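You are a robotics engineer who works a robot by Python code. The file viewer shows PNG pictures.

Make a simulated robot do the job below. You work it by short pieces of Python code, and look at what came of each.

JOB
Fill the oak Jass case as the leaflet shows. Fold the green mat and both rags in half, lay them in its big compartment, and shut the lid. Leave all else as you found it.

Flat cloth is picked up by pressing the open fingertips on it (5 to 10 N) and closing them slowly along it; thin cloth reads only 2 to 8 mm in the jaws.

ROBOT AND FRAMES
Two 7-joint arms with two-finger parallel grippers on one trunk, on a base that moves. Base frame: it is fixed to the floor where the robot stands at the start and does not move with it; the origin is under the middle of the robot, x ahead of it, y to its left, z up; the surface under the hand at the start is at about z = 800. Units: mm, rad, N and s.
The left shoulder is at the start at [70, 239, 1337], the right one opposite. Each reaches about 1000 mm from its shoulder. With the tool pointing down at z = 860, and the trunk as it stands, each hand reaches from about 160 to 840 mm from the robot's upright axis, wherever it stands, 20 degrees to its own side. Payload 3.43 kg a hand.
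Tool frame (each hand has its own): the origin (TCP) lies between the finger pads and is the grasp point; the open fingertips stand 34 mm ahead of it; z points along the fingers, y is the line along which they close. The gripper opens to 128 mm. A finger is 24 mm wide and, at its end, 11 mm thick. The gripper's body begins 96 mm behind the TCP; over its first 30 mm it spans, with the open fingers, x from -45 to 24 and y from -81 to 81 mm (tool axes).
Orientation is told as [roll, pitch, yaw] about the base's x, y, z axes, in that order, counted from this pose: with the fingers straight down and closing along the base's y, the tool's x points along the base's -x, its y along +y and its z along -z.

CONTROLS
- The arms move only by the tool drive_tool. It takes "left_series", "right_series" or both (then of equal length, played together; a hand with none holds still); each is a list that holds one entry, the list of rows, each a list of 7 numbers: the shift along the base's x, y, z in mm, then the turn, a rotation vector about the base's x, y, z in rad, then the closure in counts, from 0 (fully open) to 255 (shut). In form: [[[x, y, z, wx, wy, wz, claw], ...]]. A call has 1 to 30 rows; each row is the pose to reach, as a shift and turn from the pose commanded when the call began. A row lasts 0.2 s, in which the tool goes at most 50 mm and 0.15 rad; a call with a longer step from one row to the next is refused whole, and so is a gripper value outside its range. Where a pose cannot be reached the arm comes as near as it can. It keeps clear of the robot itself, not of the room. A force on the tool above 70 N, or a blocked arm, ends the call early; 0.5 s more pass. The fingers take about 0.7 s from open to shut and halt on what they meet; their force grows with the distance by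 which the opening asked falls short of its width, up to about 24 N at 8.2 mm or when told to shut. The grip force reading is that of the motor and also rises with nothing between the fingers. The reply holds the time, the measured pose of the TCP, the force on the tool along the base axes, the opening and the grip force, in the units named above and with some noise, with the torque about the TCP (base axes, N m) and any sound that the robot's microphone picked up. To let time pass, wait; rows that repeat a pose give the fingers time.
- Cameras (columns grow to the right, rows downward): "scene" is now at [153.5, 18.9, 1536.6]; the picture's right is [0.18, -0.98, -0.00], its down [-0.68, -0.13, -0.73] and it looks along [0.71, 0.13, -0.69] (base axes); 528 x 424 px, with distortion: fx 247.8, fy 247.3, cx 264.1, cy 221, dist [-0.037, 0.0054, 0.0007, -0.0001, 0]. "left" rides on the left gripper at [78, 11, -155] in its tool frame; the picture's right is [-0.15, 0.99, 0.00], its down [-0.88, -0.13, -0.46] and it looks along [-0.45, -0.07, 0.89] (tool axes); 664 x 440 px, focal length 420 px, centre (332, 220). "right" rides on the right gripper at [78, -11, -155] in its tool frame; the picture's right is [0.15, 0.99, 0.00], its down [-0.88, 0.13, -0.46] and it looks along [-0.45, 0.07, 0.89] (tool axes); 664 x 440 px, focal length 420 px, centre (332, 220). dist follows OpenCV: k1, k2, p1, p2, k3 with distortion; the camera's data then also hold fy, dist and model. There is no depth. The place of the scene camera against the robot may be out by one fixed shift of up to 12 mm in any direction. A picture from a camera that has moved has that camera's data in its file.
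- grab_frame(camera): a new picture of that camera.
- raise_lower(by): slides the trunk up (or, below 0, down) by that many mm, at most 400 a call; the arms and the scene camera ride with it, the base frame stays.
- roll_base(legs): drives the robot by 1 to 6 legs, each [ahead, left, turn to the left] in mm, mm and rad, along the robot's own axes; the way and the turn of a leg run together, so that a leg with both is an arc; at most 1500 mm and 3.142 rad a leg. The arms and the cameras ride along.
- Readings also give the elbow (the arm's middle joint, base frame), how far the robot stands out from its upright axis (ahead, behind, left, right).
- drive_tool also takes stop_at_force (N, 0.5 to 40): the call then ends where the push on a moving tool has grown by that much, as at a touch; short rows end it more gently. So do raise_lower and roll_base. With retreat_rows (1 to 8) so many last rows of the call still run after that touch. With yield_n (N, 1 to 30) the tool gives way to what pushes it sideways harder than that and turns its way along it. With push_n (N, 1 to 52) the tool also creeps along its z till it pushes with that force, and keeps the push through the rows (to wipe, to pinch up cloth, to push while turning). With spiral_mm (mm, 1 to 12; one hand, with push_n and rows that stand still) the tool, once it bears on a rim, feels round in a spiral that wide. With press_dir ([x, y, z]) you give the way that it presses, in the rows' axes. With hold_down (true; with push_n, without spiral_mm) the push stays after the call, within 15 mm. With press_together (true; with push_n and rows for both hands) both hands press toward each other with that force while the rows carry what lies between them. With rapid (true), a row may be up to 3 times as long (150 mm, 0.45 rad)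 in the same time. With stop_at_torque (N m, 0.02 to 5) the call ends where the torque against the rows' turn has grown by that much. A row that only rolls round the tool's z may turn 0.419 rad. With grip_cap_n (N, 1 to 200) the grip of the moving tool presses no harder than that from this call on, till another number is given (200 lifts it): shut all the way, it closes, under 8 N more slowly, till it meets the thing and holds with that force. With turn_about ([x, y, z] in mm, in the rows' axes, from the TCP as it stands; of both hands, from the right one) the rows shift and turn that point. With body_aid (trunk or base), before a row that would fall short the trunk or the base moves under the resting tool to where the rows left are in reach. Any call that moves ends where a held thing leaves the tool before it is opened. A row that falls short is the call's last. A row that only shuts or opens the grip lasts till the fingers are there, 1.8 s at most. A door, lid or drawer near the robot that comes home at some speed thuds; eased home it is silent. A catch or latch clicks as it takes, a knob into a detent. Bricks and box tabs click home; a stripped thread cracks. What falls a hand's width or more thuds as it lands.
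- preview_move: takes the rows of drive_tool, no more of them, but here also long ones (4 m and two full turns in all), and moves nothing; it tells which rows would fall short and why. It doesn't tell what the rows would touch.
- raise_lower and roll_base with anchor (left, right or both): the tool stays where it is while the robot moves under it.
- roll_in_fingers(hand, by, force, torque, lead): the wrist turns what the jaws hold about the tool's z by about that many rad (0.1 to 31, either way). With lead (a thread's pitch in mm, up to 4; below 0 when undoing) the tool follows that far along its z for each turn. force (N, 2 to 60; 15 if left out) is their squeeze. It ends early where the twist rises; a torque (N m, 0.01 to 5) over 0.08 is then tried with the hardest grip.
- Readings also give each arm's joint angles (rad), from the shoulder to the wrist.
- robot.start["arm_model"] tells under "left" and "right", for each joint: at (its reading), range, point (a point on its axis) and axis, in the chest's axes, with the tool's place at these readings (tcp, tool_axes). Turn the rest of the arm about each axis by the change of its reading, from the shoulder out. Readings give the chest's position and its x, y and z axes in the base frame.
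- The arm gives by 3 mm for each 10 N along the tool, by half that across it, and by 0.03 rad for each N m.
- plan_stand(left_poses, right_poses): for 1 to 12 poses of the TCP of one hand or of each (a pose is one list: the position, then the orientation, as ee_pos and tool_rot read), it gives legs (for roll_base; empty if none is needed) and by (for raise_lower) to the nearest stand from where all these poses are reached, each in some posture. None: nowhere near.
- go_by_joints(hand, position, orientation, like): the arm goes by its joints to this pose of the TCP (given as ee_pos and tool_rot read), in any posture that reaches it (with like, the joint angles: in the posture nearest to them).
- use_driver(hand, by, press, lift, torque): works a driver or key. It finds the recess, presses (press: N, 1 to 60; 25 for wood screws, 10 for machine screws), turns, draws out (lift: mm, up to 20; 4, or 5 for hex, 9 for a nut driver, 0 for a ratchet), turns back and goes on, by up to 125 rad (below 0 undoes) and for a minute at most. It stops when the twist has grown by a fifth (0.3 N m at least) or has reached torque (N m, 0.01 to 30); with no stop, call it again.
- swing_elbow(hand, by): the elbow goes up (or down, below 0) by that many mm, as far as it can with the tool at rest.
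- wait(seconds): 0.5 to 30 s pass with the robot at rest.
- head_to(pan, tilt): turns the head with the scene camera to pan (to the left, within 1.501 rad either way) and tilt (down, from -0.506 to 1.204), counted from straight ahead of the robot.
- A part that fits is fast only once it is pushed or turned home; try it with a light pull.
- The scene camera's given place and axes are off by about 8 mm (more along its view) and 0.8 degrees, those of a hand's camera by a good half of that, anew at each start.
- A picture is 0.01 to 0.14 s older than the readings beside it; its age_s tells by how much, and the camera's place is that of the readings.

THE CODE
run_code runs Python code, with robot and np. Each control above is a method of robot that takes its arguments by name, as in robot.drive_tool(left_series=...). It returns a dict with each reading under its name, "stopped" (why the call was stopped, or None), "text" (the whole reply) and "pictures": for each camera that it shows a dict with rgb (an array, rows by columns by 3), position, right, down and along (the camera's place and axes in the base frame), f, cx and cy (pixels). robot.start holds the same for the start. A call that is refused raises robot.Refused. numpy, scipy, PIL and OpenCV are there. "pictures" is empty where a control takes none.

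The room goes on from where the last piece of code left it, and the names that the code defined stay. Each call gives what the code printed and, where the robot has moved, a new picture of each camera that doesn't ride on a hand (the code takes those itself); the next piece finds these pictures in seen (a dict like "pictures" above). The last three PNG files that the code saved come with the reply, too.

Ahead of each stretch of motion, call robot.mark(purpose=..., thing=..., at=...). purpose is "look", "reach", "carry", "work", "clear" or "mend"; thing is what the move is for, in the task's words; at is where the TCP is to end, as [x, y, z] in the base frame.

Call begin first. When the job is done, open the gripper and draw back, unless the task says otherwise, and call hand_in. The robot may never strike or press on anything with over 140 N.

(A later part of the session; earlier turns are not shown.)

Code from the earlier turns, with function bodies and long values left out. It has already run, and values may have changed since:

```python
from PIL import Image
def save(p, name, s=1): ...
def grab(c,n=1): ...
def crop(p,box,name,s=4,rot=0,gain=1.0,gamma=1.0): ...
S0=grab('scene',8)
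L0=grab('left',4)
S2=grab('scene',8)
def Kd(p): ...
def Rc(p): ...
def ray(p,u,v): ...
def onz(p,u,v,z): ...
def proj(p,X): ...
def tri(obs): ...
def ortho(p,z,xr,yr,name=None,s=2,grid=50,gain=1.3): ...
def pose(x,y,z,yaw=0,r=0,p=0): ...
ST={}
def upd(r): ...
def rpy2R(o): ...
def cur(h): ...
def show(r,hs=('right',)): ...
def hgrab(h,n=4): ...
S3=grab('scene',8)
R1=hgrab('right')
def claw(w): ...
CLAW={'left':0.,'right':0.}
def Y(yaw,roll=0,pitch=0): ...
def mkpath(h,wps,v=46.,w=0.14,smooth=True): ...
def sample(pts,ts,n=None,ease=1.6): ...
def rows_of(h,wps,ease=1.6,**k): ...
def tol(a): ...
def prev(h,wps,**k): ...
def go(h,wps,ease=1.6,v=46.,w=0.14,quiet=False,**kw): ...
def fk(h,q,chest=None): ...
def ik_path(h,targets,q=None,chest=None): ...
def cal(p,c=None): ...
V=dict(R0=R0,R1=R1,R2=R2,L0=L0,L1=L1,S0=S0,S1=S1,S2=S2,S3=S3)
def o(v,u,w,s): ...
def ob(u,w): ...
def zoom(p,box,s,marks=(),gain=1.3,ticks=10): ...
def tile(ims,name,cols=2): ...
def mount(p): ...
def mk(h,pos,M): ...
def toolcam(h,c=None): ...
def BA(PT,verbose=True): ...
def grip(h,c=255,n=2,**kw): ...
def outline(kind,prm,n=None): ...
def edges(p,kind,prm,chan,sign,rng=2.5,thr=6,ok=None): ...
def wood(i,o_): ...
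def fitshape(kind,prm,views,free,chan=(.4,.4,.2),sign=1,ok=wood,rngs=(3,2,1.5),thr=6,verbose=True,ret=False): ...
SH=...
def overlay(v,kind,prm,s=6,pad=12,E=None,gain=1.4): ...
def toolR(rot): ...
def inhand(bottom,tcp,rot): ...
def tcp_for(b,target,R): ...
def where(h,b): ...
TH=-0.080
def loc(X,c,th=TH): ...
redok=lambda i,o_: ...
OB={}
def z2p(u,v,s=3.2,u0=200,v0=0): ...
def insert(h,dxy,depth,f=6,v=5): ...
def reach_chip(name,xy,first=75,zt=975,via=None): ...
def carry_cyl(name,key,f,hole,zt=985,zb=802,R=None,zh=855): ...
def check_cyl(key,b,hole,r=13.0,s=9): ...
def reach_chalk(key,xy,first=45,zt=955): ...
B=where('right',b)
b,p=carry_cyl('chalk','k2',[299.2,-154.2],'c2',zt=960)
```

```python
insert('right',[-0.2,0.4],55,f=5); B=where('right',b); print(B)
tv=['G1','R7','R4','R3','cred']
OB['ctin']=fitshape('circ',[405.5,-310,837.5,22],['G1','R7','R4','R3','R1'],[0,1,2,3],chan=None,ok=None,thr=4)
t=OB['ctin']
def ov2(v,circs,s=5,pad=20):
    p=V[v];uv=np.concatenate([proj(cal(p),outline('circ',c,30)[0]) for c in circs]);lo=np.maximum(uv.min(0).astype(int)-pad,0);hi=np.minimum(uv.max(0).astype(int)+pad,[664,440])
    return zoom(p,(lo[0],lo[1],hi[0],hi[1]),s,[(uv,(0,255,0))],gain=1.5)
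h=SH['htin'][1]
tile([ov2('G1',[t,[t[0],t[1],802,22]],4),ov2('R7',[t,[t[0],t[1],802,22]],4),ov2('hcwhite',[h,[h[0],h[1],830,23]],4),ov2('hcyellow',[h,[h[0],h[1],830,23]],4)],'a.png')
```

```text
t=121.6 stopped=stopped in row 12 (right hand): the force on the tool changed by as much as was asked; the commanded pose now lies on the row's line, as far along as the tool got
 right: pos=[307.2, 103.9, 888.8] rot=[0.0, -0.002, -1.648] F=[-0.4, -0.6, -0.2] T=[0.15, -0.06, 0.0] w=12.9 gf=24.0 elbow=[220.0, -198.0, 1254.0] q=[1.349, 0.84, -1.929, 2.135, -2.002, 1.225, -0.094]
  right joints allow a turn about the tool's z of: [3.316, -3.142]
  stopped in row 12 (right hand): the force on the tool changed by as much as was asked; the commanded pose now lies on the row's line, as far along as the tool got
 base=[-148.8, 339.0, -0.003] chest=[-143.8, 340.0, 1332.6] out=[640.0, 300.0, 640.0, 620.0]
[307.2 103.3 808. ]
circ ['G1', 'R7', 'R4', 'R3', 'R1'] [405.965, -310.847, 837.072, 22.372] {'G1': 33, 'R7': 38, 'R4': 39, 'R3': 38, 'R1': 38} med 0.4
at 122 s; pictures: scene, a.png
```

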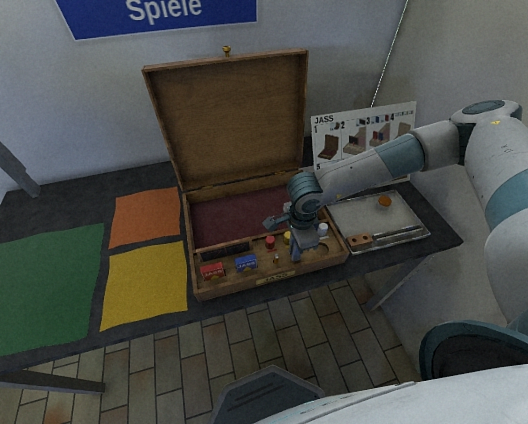

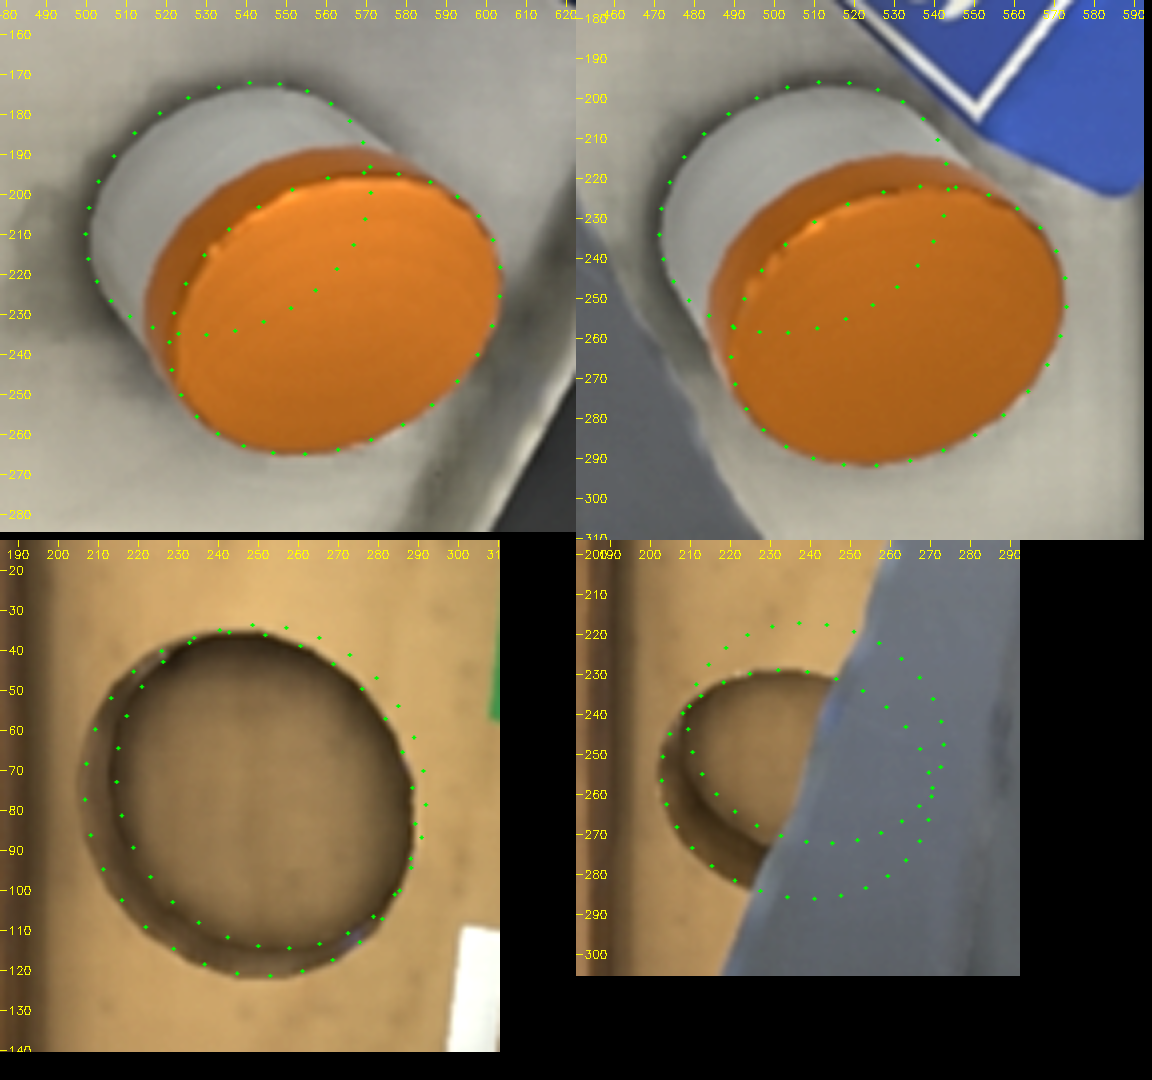

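```python
robot.mark(purpose="clear",thing="chalk",at=ST['right_ee_pos'])
grip('right',claw(24),1)
robot.mark(purpose="reach",thing="round tin",at=[406,-311,855])
wp=[dict(d=[0,0,55],v=35),dict(p=[312,70,958]),dict(p=[398,-280,945],R=Y(-0.85),c=claw(64)),dict(p=[405.8,-310.7,910]),dict(p=[405.8,-310.7,855],v=25)]
prev('right',wp)
go('right',wp)
p=hgrab('right');V['tin']=p
ft=fitshape('circ',[405.8,-310.7,837.2,22.2],['tin'],[0,1,3],chan=None,ok=None,thr=3)
Image.fromarray(ov2('tin',[ft,[ft[0],ft[1],802,22]],5,50)).save('a.png')
```

```text
t=122.1 stopped=None
 right: pos=[307.2, 104.4, 888.9] rot=[-0.002, -0.004, -1.648] F=[0.1, -0.1, -0.4] T=[0.03, 0.03, -0.01] w=23.8 gf=0.0 elbow=[220.0, -198.0, 1254.0] q=[1.349, 0.838, -1.927, 2.133, -2.0, 1.227, -0.096]
  left_mean force: [-0.22, -0.26, -0.2]
  right_mean force: [-0.21, -0.37, -0.43]
  right joints allow a turn about the tool's z of: [3.316, -3.142]
 base=[-148.8, 339.0, -0.003] chest=[-143.9, 340.1, 1332.7] out=[640.0, 300.0, 640.0, 620.0]
16 rows: every row is in reach
t=126.6 stopped=None
 right: pos=[405.5, -310.6, 854.3] rot=[0.005, 0.002, -0.852] F=[-0.2, -1.0, -0.4] T=[0.19, -0.02, -0.01] w=63.6 gf=0.1 elbow=[116.0, -278.0, 1272.0] q=[1.325, 1.147, -1.929, 1.169, -1.421, 0.99, -2.293]
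  right joints allow a turn about the tool's z of: [5.411, -0.698]
 base=[-148.8, 339.0, -0.003] chest=[-144.3, 338.8, 1332.8] out=[630.0, 300.0, 640.0, 710.0]
circ ['tin'] [406.631, -311.346, 837.2, 22.351] {'tin': 35} med 0.29
at 127 s; pictures: scene, a.png
```

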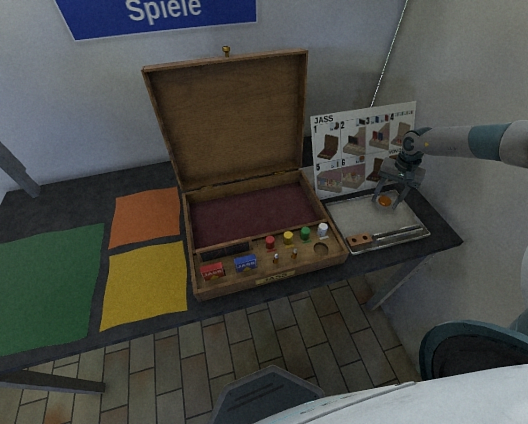

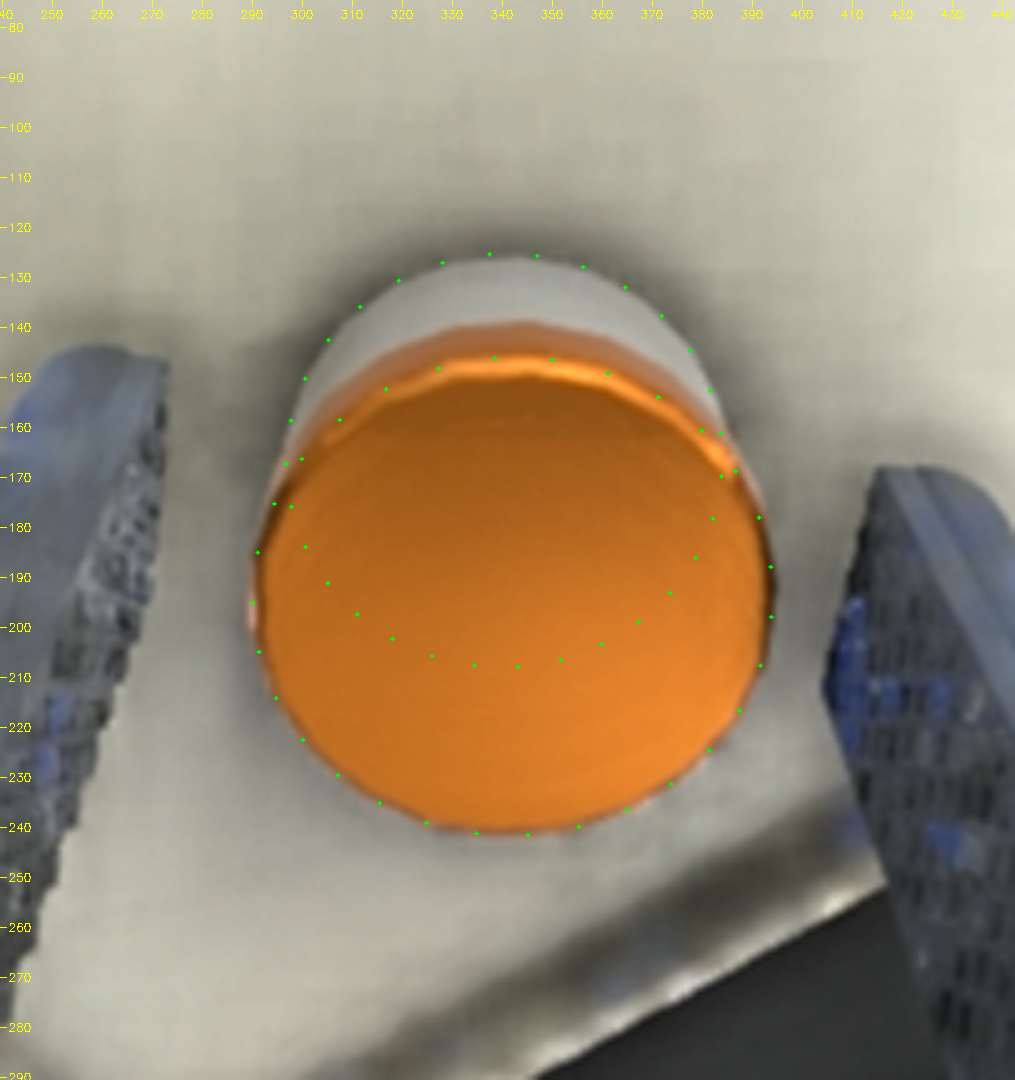

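```python
b,p=carry_cyl('round tin','tin',ft,'htin',zt=950,R=Y(-0.12))
q=cal(p);B=where('right',b)
Image.fromarray(ov2('htin',[SH['htin'][1],[*B,22]],7,25)).save('a.png')
f=fitshape('circ',SH['htin'][1],['htin'],[0,1],rngs=(2,1.5)); print(f[:2]-B[:2])
```

```text
t=127.7 stopped=None
 right: pos=[405.9, -310.1, 854.6] rot=[0.005, 0.003, -0.852] F=[0.7, -0.5, 0.8] T=[0.09, 0.09, -0.01] w=44.1 gf=23.9 elbow=[116.0, -277.0, 1272.0] q=[1.325, 1.147, -1.927, 1.168, -1.419, 0.991, -2.297]
  left_mean force: [0.01, -0.29, -0.19]
  right_mean force: [0.2, -0.66, 0.53]
  right joints allow a turn about the tool's z of: [5.411, -0.698]
 base=[-148.8, 339.0, -0.003] chest=[-144.2, 338.8, 1332.8] out=[630.0, 300.0, 640.0, 710.0]
[-1.57677391  0.         52.59349937] [301.29841963  13.658858   907.59349937]
t=131.6 stopped=None
 right: pos=[302.0, 13.1, 907.6] rot=[-0.004, -0.002, -0.117] F=[-0.7, -0.9, -0.2] T=[0.17, -0.12, -0.03] w=44.1 gf=23.8 elbow=[155.0, -257.0, 1288.0] q=[1.44, 1.054, -1.991, 2.15, -1.95, 1.171, -1.834]
  right joints allow a turn about the tool's z of: [4.887, -1.222]
 base=[-148.8, 339.0, -0.003] chest=[-144.3, 339.6, 1332.1] out=[630.0, 300.0, 640.0, 680.0]
[303.6  12.7 855. ]
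Traceback (most recent call last):
  File "code49", line 5, in <module>
    f=fitshape('circ',SH['htin'][1],['htin'],[0,1],rngs=(2,1.5)); print(f[:2]-B[:2])
  File "code21", line 39, in fitshape
    s=least_squares(f,prm[free],loss='cauchy',f_scale=0.4);prm[free]=s.x
  File "code21", line 38, in f
    return np.concatenate([((proj(Q[v],X[[e[0] for e in E[v]]])-np.array([e[1] for e in E[v]]))*np.array([e[2] for e in E[v]])).sum(1) for v in E])
           ~~~~~~~~~~~~~~^^^^^^^^^^^^^^^^^^^^^^^^^^^^^^^^^^^^^^^^^^^^^^^^^^^^^^^^^^^^^^^^^^^^^^^^^^^^^^^^^^^^^^^^^^^^^^^^^^^^^^^^^^^^^^^^^^^^^^^^^^
ValueError: need at least one array to concatenate
at 132 s; pictures: scene, a.png
```

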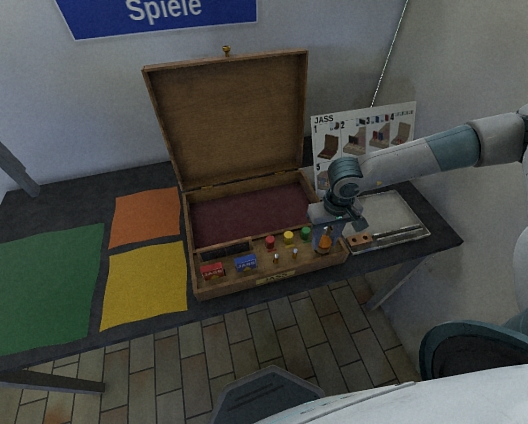

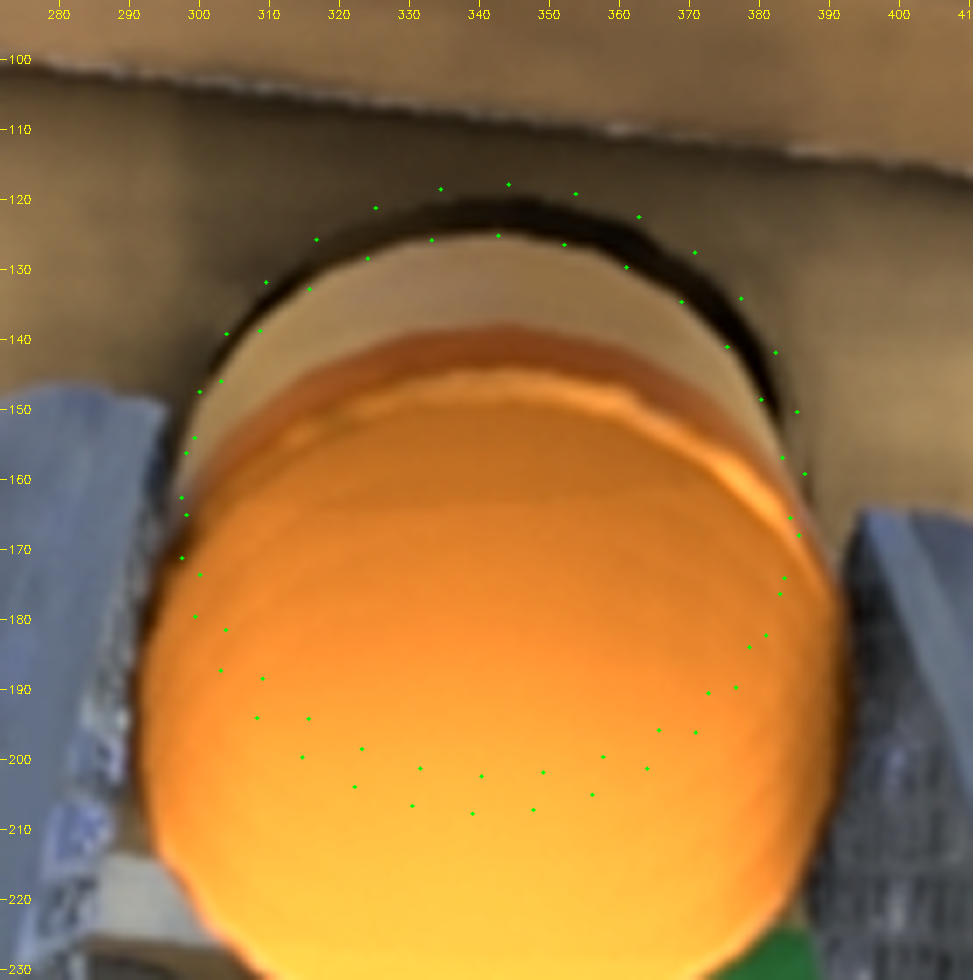

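```python
insert('right',[0.0,0.4],32,f=6); B=where('right',b); print(B)
p=hgrab('right');crop(p,(0,0,664,440),'a.png',2)
```

```text
t=133.4 stopped=stopped in row 7 (right hand): the force on the tool changed by as much as was asked; the commanded pose now lies on the row's line, as far along as the tool got
 right: pos=[301.4, 13.9, 886.8] rot=[-0.004, -0.002, -0.117] F=[0.2, -0.5, 0.0] T=[0.1, 0.02, -0.01] w=44.1 gf=24.2 elbow=[158.0, -253.0, 1277.0] q=[1.396, 1.038, -1.997, 2.122, -1.984, 1.143, -1.827]
  right joints allow a turn about the tool's z of: [4.887, -1.222]
  stopped in row 7 (right hand): the force on the tool changed by as much as was asked; the commanded pose now lies on the row's line, as far along as the tool got
 base=[-148.8, 338.9, -0.003] chest=[-144.2, 339.6, 1332.0] out=[640.0, 300.0, 640.0, 670.0]
[303.   13.5 834.2]
at 133 s; pictures: scene, a.png
```

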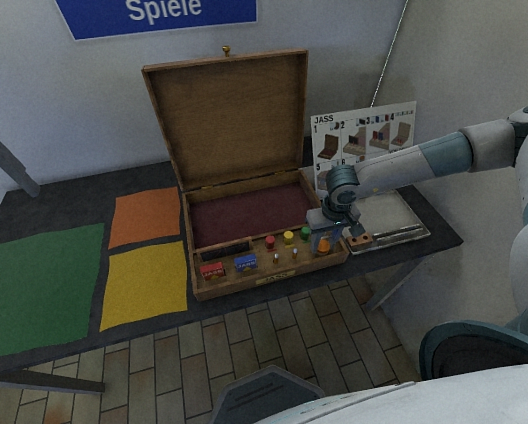

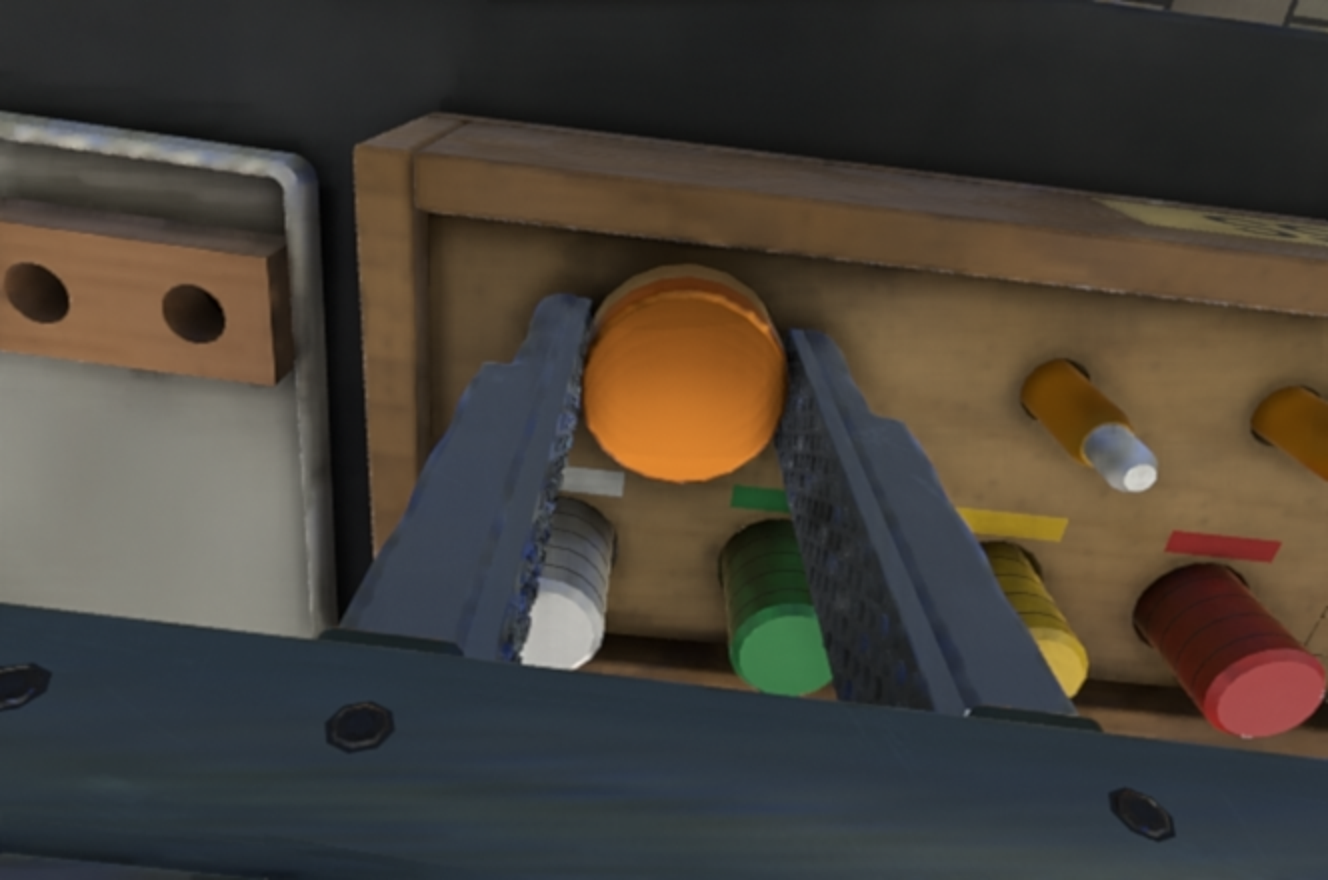

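```python
CT,SN=np.cos(TH),np.sin(TH)
EX=np.array([CT,SN,0]);EY=np.array([-SN,CT,0])
def L2W(x,y,z): return x*EX+y*EY+np.array([0,0,z])
def W2L(X): X=np.array(X,float); return np.stack([X@EX,X@EY,X[...,2]],-1)
def lortho(p,z,xr,yr,s=2,grid=50,gain=1.3,name=None):
    q=cal(p); Rz=np.array([EX,EY,[0,0,1]])
    q['position']=Rz@q['position']
    for k in('right','down','along'): q[k]=Rz@q[k]
    return ortho(q,z,xr,yr,name,s,grid,gain)
S6=grab('scene',8);S6['hand']='scene';V['S6']=S6
tile([lortho(S6,801,(180,800),(-80,1180),1.3),lortho(S2,801,(180,800),(-80,1180),1.3)],'a.png',1)
tile([lortho(R1,860,(240,680),(-60,460),1.6,20),lortho(L0,860,(240,680),(-60,460),1.6,20)],'b.png',2)
Q={k:cal(V[k]) for k in V}
print('lid TL inner-front',W2L(tri([(Q['S3'],300/3,243/3),(Q['S1'],8/3,75/3)])[0]))
tile([zoom(S6,(135,40,320,100),7),zoom(S0,(170,120,365,165),7),zoom(S3,(90,45,230,95),7)],'c.png',1)
```

```text
lid TL inner-front [ 809.61659593  450.13994224 1206.1       ]
at 133 s; pictures: a.png, b.png, c.png
```

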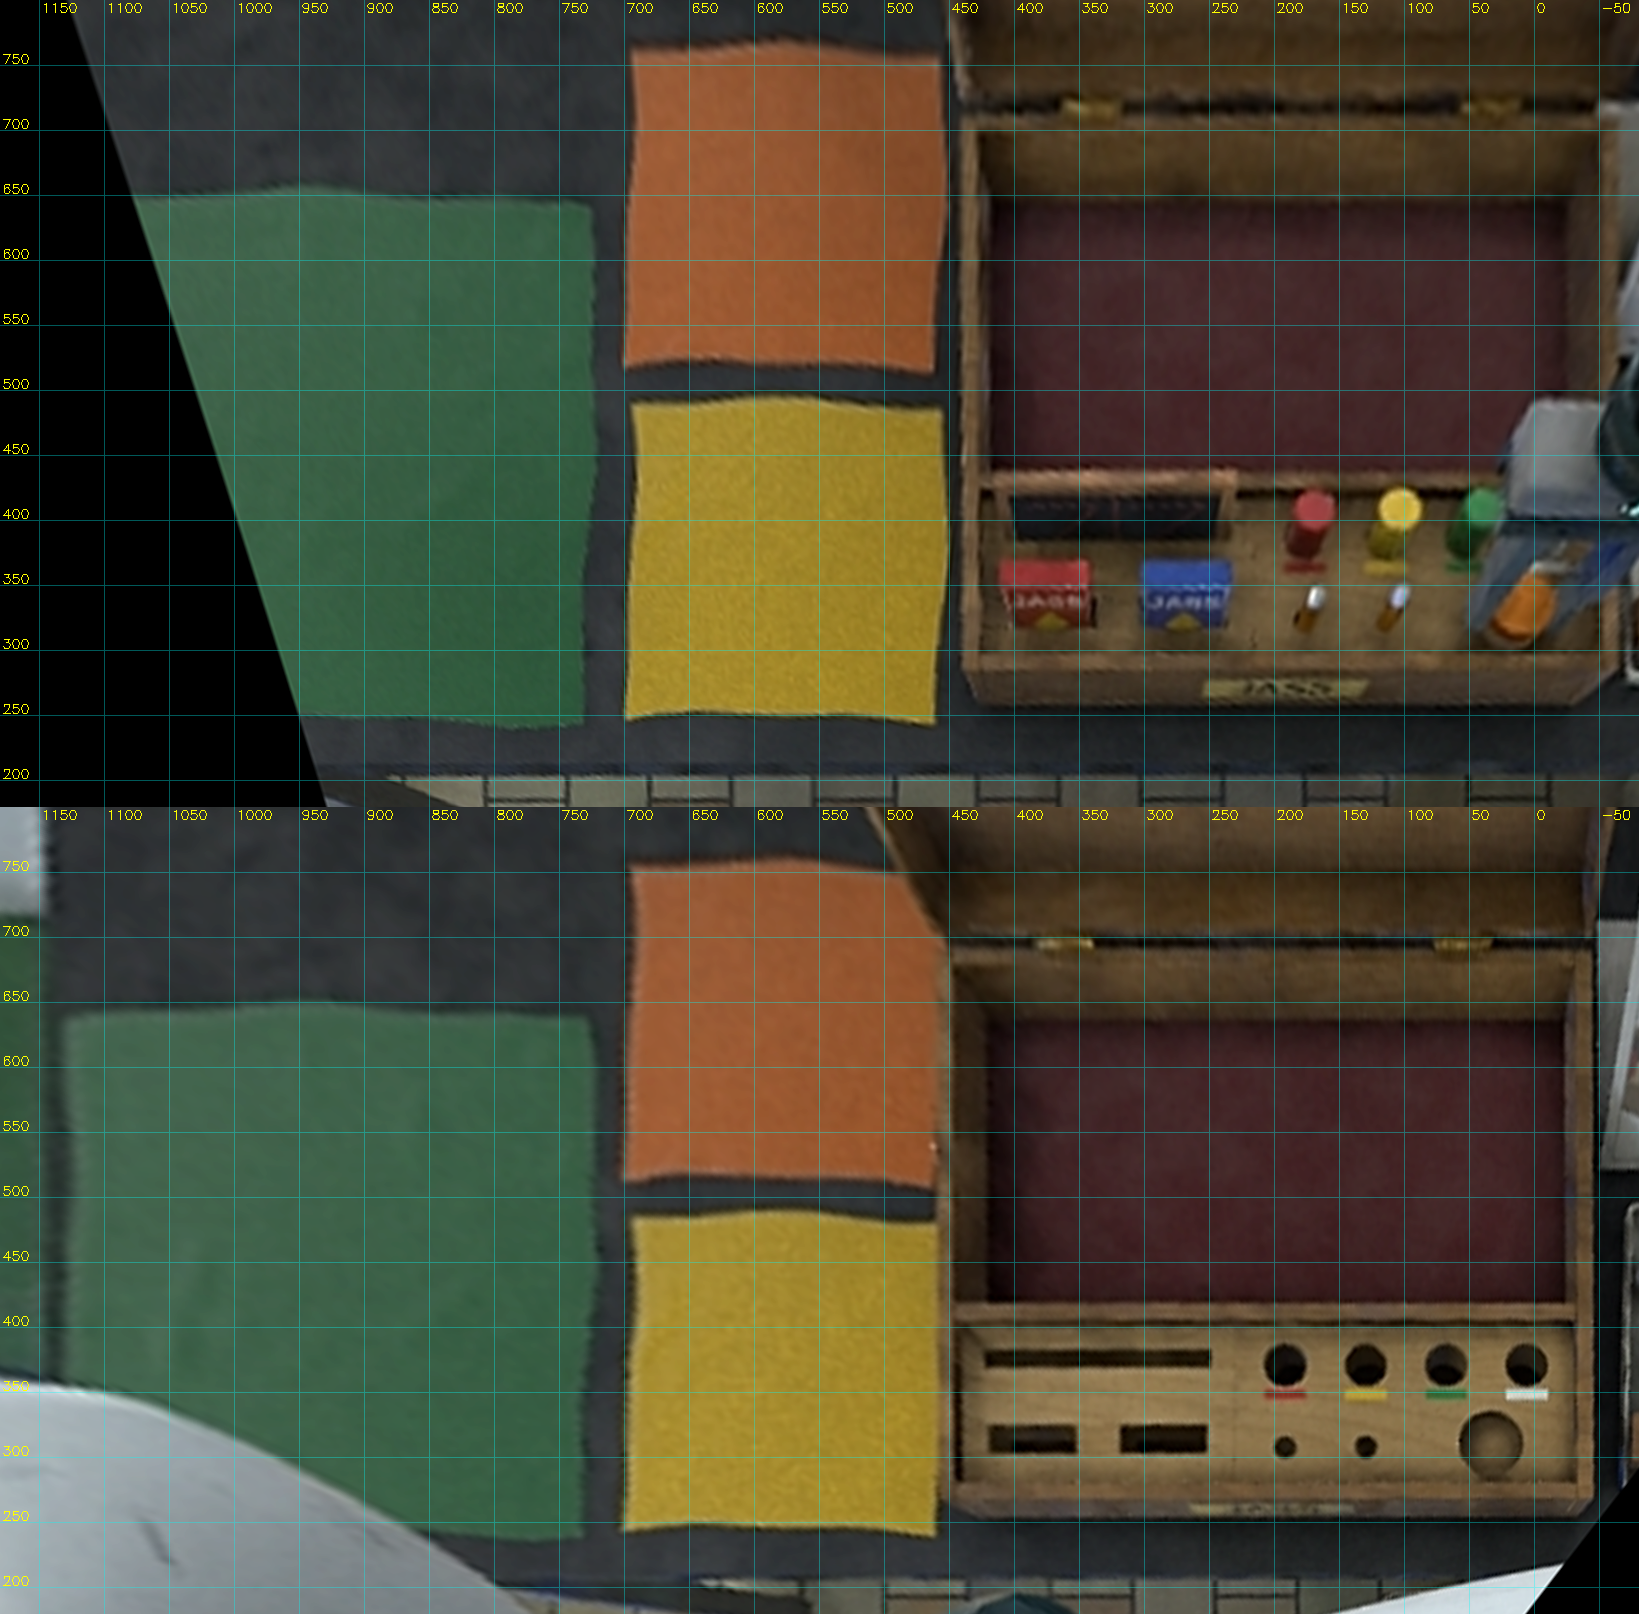

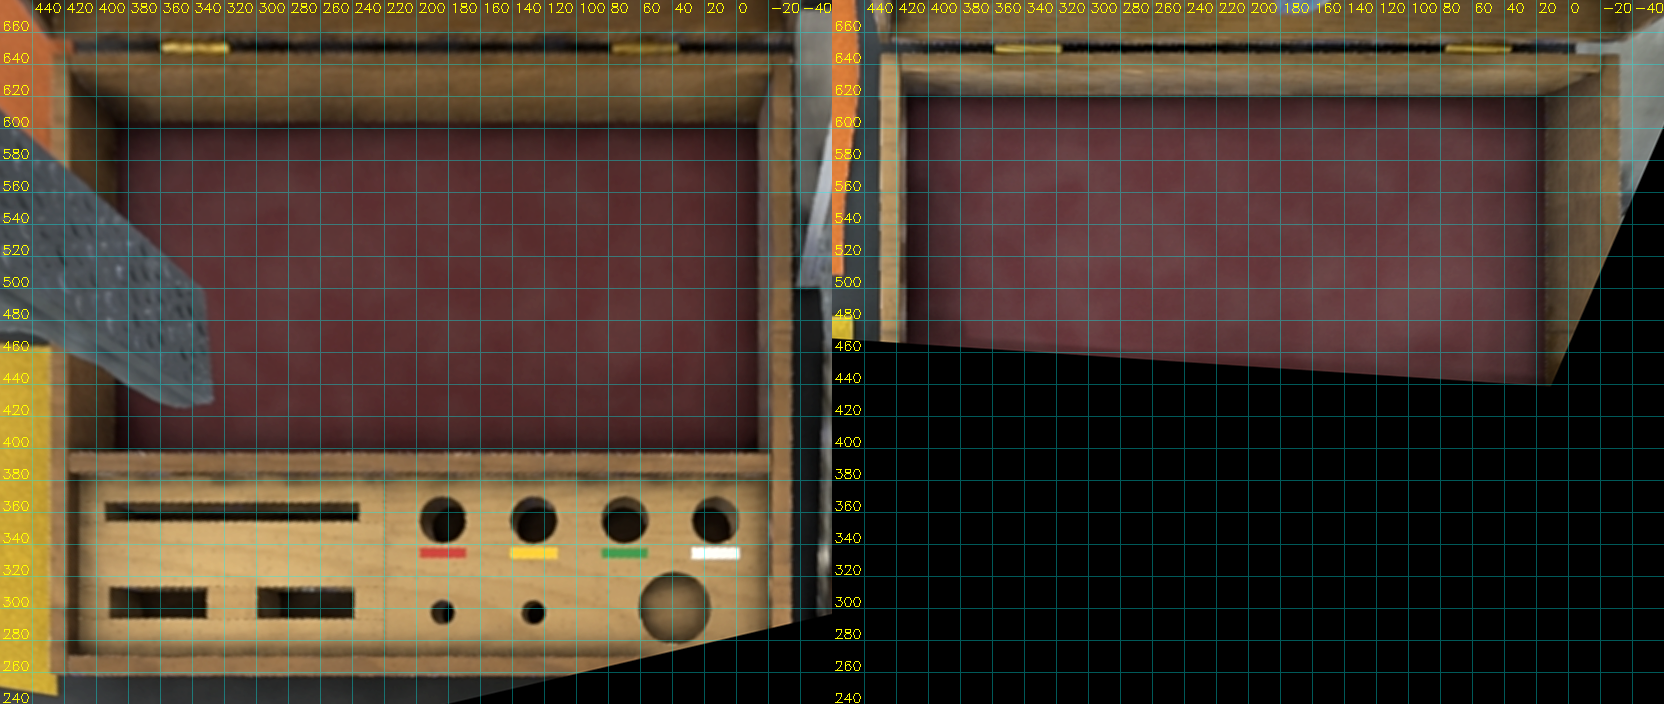

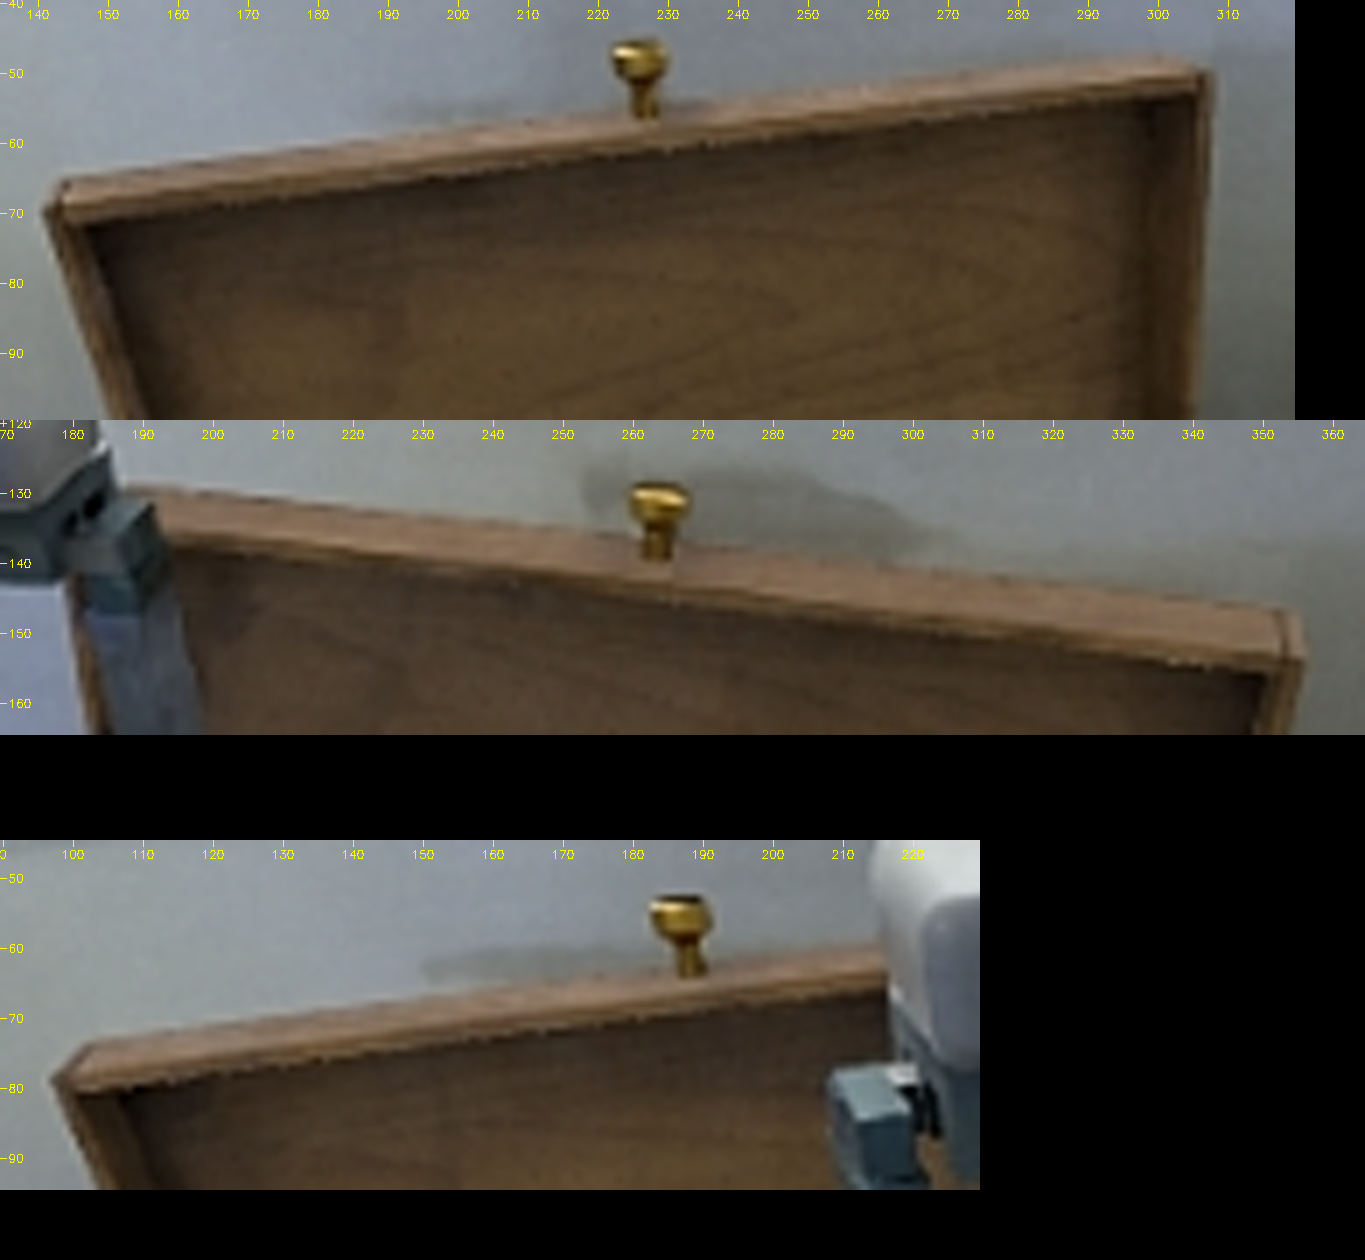

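```python
def ony(p,u,v,yl):
    w=ray(p,u,v);o_=p['position'];return W2L(o_+w*(yl-o_@EY)/(w@EY)).round(1)
t=tri([(Q['S6'],308,50),(Q['S0'],356,154)]);print('TR',W2L(t[0]).round(1),t[1],ony(Q['S6'],308,50,-34),ony(Q['S0'],356,154,-34))
t=tri([(Q['S6'],140.7,69),(Q['S3'],96.8,79)]);print('TL',W2L(t[0]).round(1),t[1])
t=tri([(Q['S6'],226,48.3),(Q['S0'],263.8,131.3),(Q['S3'],186.7,55.5),(Q['S2'],1447/3-.3,343/3-.3)]);print('knob',W2L(t[0]).round(1),t[1])
t=tri([(Q['S6'],226.8,56),(Q['S0'],263.3,139.3),(Q['S3'],188.2,64)]);print('knob base',W2L(t[0]).round(1),t[1])
for k,u,v in(('L0',848/2,690/2),('L0',833/2,590/2),('R0',725/2,680/2),('L1',493/2,610/2)): print(k,ony(Q[k],u,v,430 if k[0]=='L' else -34))
print('floor z from back edge',[W2L(onz(Q['R1'],700/2,516/2,z)).round(1) for z in(800,808,812)])
```

```text
TR [ 719.9  -34.8 1244.8] [[0.2, 0.5], [-0.1, -0.6]] [ 720.   -34.  1246.1] [ 708.9  -34.  1248.9]
TL [ 714.6  426.8 1248.7] [[0.1, 0.3], [-0.2, -0.3]]
knob [ 754.   196.3 1259.7] [[0.2, 0.5], [0.1, -0.1], [0.5, 0.9], [0.4, -1.8]]
knob base [ 748.9  197.4 1242.2] [[0.1, 0.5], [-0.2, -0.8], [0.3, 0.2]]
L0 [ 708.3  430.  1131. ]
L0 [ 687.5  430.  1095.2]
R0 [ 745.6  -34.  1058.1]
L1 [708. 430. 852.]
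floor z from back edge [array([633.8, 192.7, 800. ]), array([629. , 191.2, 808. ]), array([626.6, 190.5, 812. ])]
at 133 s; pictures: none, as the robot has not moved
```

```python
def rows2(wl,wr,ease=1.6,v=46.,w=0.14):
    pl,tl=mkpath('left',wl,v=v,w=w);pr,tr=mkpath('right',wr,v=v,w=w)
    ts=np.r_[0,np.cumsum(np.maximum(np.diff(tl),np.diff(tr)))]
    return sample(pl,ts,ease=ease),sample(pr,ts,ease=ease)
def prev2(wl,wr,**k):
    a,b_=rows2(wl,wr,**k); print(len(a),'rows:',robot.preview_move(left_series=tol(a),right_series=tol(b_))['text'])
def go2(wl,wr,ease=1.6,v=46.,w=0.14,**kw):
    a,b_=rows2(wl,wr,ease,v,w); assert len(a)<=30,len(a)
    r=robot.drive_tool(left_series=tol(a),right_series=tol(b_),**kw); CLAW['left']=float(a[-1,6]);CLAW['right']=float(b_[-1,6])
    return show(r,('left','right'))
robot.mark(purpose="clear",thing="round tin",at=ST['right_ee_pos'])
grip('right',claw(58),1)
Rb=Y(-np.pi/2-0.003)
wl=[dict(p=[420,650,1195]),dict(p=[364,516,1010],R=Rb,c=claw(42))]
wr=[dict(d=[0,0,85],v=35),dict(p=[364,160,1010],R=Rb,c=claw(42))]
prev2(wl,wr)
print(robot.plan_stand(left_poses=[[*L2W(443,1106,835),0,0,-1.651],[*L2W(443,1106,1110),0,0,-1.651]],right_poses=[[*L2W(443,750,835),0,0,-1.651],[*L2W(443,750,1110),0,0,-1.651]])['text'])
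```

```text
t=133.9 stopped=None
 right: pos=[301.4, 14.2, 886.9] rot=[-0.004, -0.002, -0.117] F=[0.6, 0.3, 0.2] T=[-0.03, 0.11, 0.0] w=58.1 gf=0.1 elbow=[159.0, -253.0, 1277.0] q=[1.396, 1.037, -1.997, 2.121, -1.983, 1.143, -1.827]
  left_mean force: [-0.19, -0.19, -0.26]
  right_mean force: [0.47, -0.03, 0.09]
  right joints allow a turn about the tool's z of: [4.887, -1.222]
 base=[-148.8, 339.0, -0.003] chest=[-144.3, 339.7, 1332.1] out=[630.0, 300.0, 640.0, 670.0]
16 rows: every row is in reach
legs: [[225.0, 225.0, 0.0]]
by: 0.0
at 134 s; pictures: scene
```

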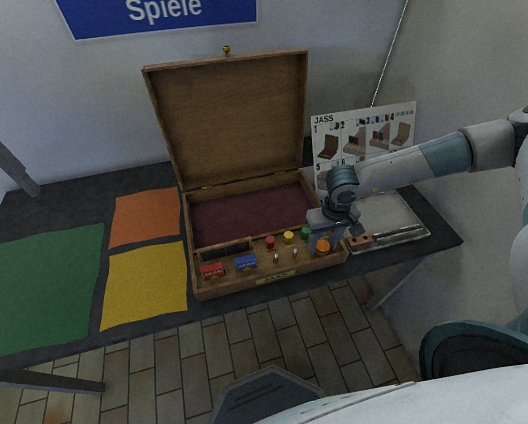

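```python
robot.mark(purpose="reach",thing="green mat",at=[502,712,835])
wl=[dict(p=[425,650,1195]),dict(p=[384,516,1010],R=Rb,c=claw(42))]
wr=[dict(d=[0,0,85],v=35),dict(p=[384,160,1010],R=Rb,c=claw(42))]
go2(wl,wr)
show(robot.head_to(pan=0.0,tilt=0.95),())
S7=grab('scene',6);S7['hand']='scene';V['S7']=S7;crop(S7,(0,0,528,424),'a.png',3,gain=1.3)
RR=hgrab('right');V['RR']=RR;LL=hgrab('left');V['LL']=LL
tile([zoom(LL,(0,0,664,440),1.3,ticks=0),zoom(RR,(0,0,664,440),1.3,ticks=0)],'b.png')
```

```text
t=138.3 stopped=None
 left: pos=[382.7, 515.8, 1010.8] rot=[-0.002, 0.0, -1.569] F=[-0.4, -0.5, 0.1] T=[0.09, -0.08, -0.01] w=41.7 gf=0.0 elbow=[268.0, 830.0, 1307.0] q=[1.511, 0.7, -1.731, 2.019, 1.442, -1.412, -0.236]
 right: pos=[384.6, 159.7, 1010.1] rot=[-0.003, 0.0, -1.573] F=[-0.1, -0.1, -0.2] T=[0.05, -0.02, -0.01] w=42.1 gf=0.0 elbow=[267.0, -153.0, 1310.0] q=[1.524, 0.705, -1.749, 2.012, -1.695, 1.398, -0.246]
  left joints allow a turn about the tool's z of: [2.618, -3.316]
  right joints allow a turn about the tool's z of: [3.316, -2.618]
 base=[-148.8, 339.0, -0.003] chest=[-143.5, 339.7, 1332.1] out=[600.0, 300.0, 560.0, 570.0]
t=139.5 stopped=None
 base=[-148.8, 339.0, -0.003] chest=[-143.5, 339.7, 1332.1] out=[600.0, 300.0, 560.0, 570.0]
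at 139 s; pictures: scene, a.png, b.png
```

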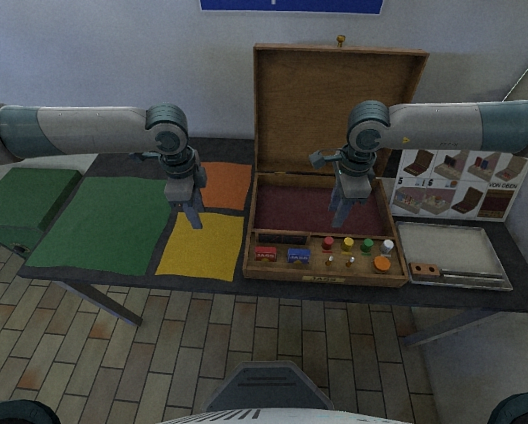

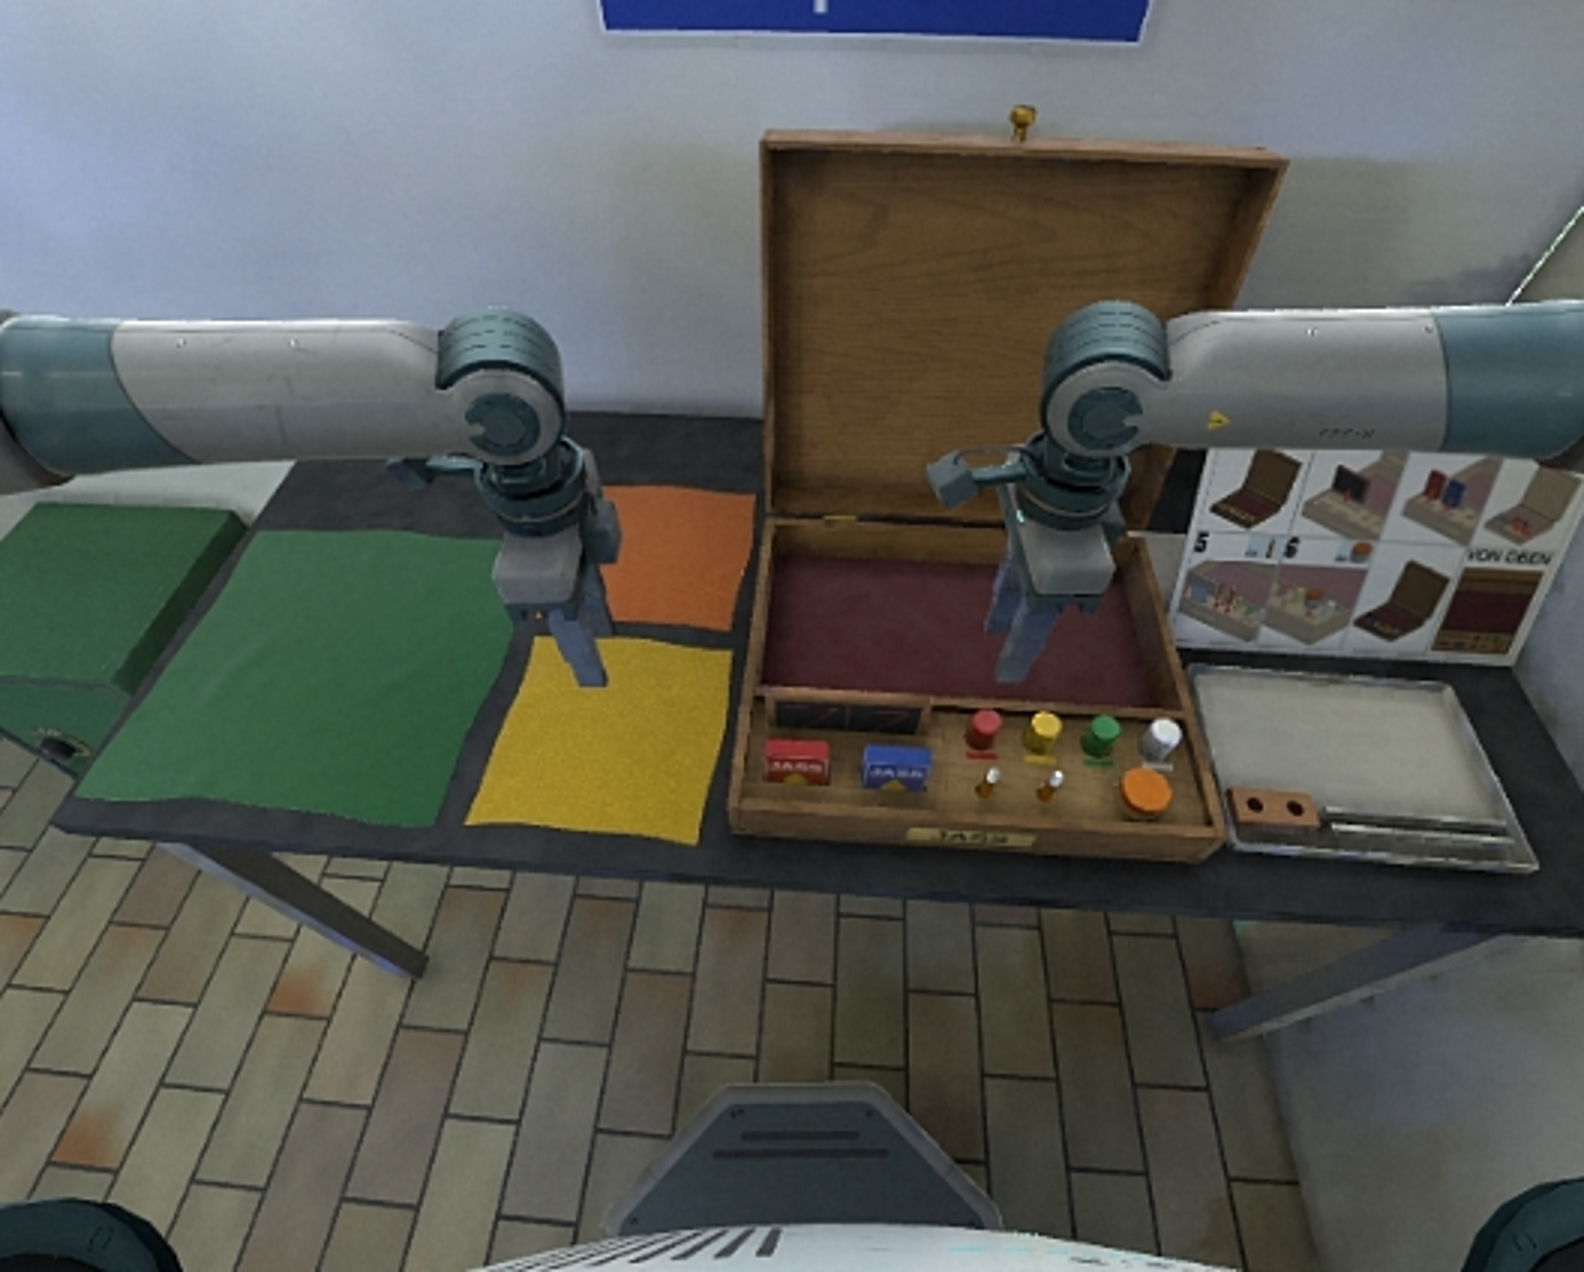

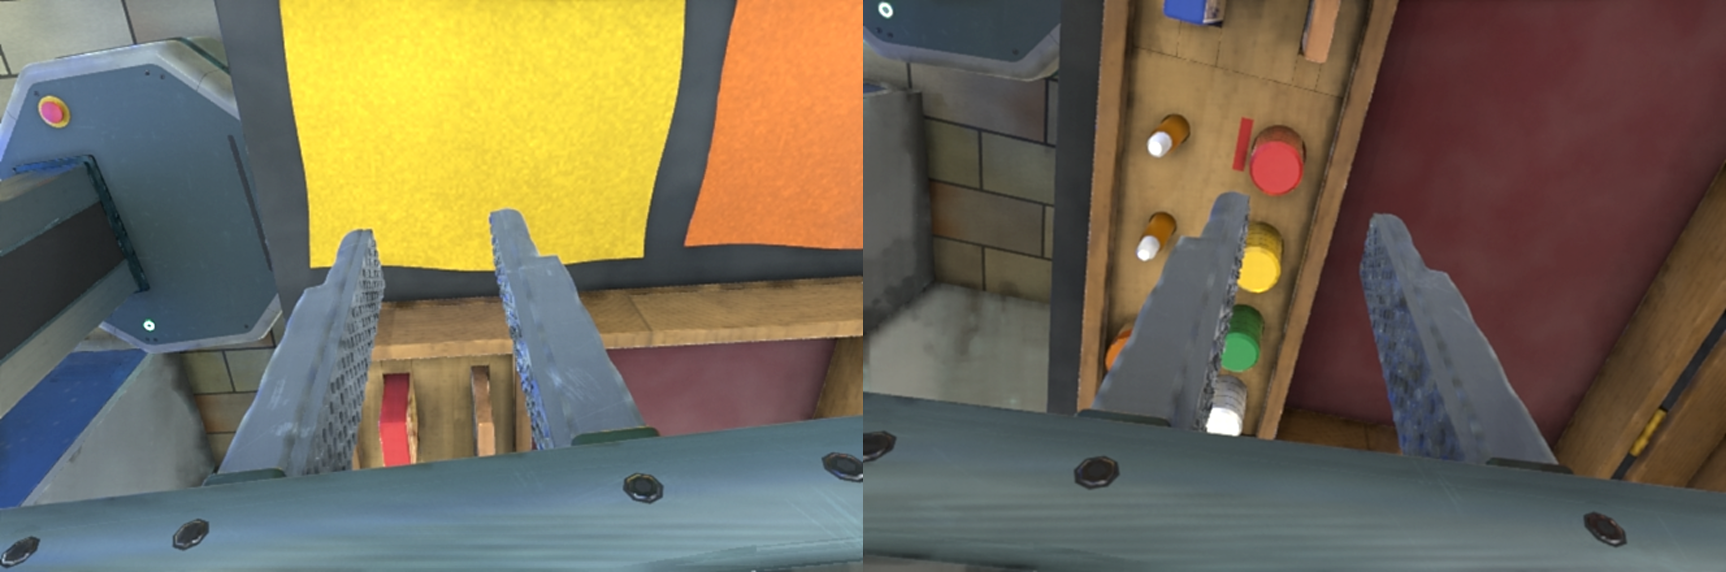

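```python
show(robot.roll_base(legs=[[108,598,-0.077]]),('left','right'))
def snap(n=4):
    s=grab('scene',n);s['hand']='scene';l=hgrab('left',n);r=hgrab('right',n);return s,l,r
S8,L8,R8b=snap()
print(W2L(ST['left_ee_pos']).round(1),W2L(ST['right_ee_pos']).round(1))
tile([lortho(p,801,(200,700),(680,1180),1.6,20,1.1) for p in(L8,R8b,S8,S7)],'a.png',2)
```

```text
t=143.0 stopped=None
 left: pos=[524.3, 1060.0, 1011.7] rot=[-0.002, 0.002, -1.646] F=[0.3, -0.4, -0.1] T=[0.07, 0.05, -0.01] w=41.7 gf=0.1 elbow=[435.0, 1384.0, 1307.0] q=[1.513, 0.7, -1.731, 2.019, 1.442, -1.412, -0.236]
 right: pos=[498.5, 704.4, 1010.2] rot=[-0.003, 0.0, -1.651] F=[-0.9, -0.9, 0.1] T=[0.18, -0.14, -0.02] w=42.1 gf=0.1 elbow=[358.0, 403.0, 1311.0] q=[1.524, 0.707, -1.749, 2.014, -1.695, 1.398, -0.246]
 base=[-20.3, 925.9, -0.073] chest=[-14.1, 924.6, 1332.1] out=[600.0, 300.0, 560.0, 570.0]
[ 437.9 1098.5 1011.7] [ 440.6  742.  1010.2]
at 143 s; pictures: scene, a.png
```

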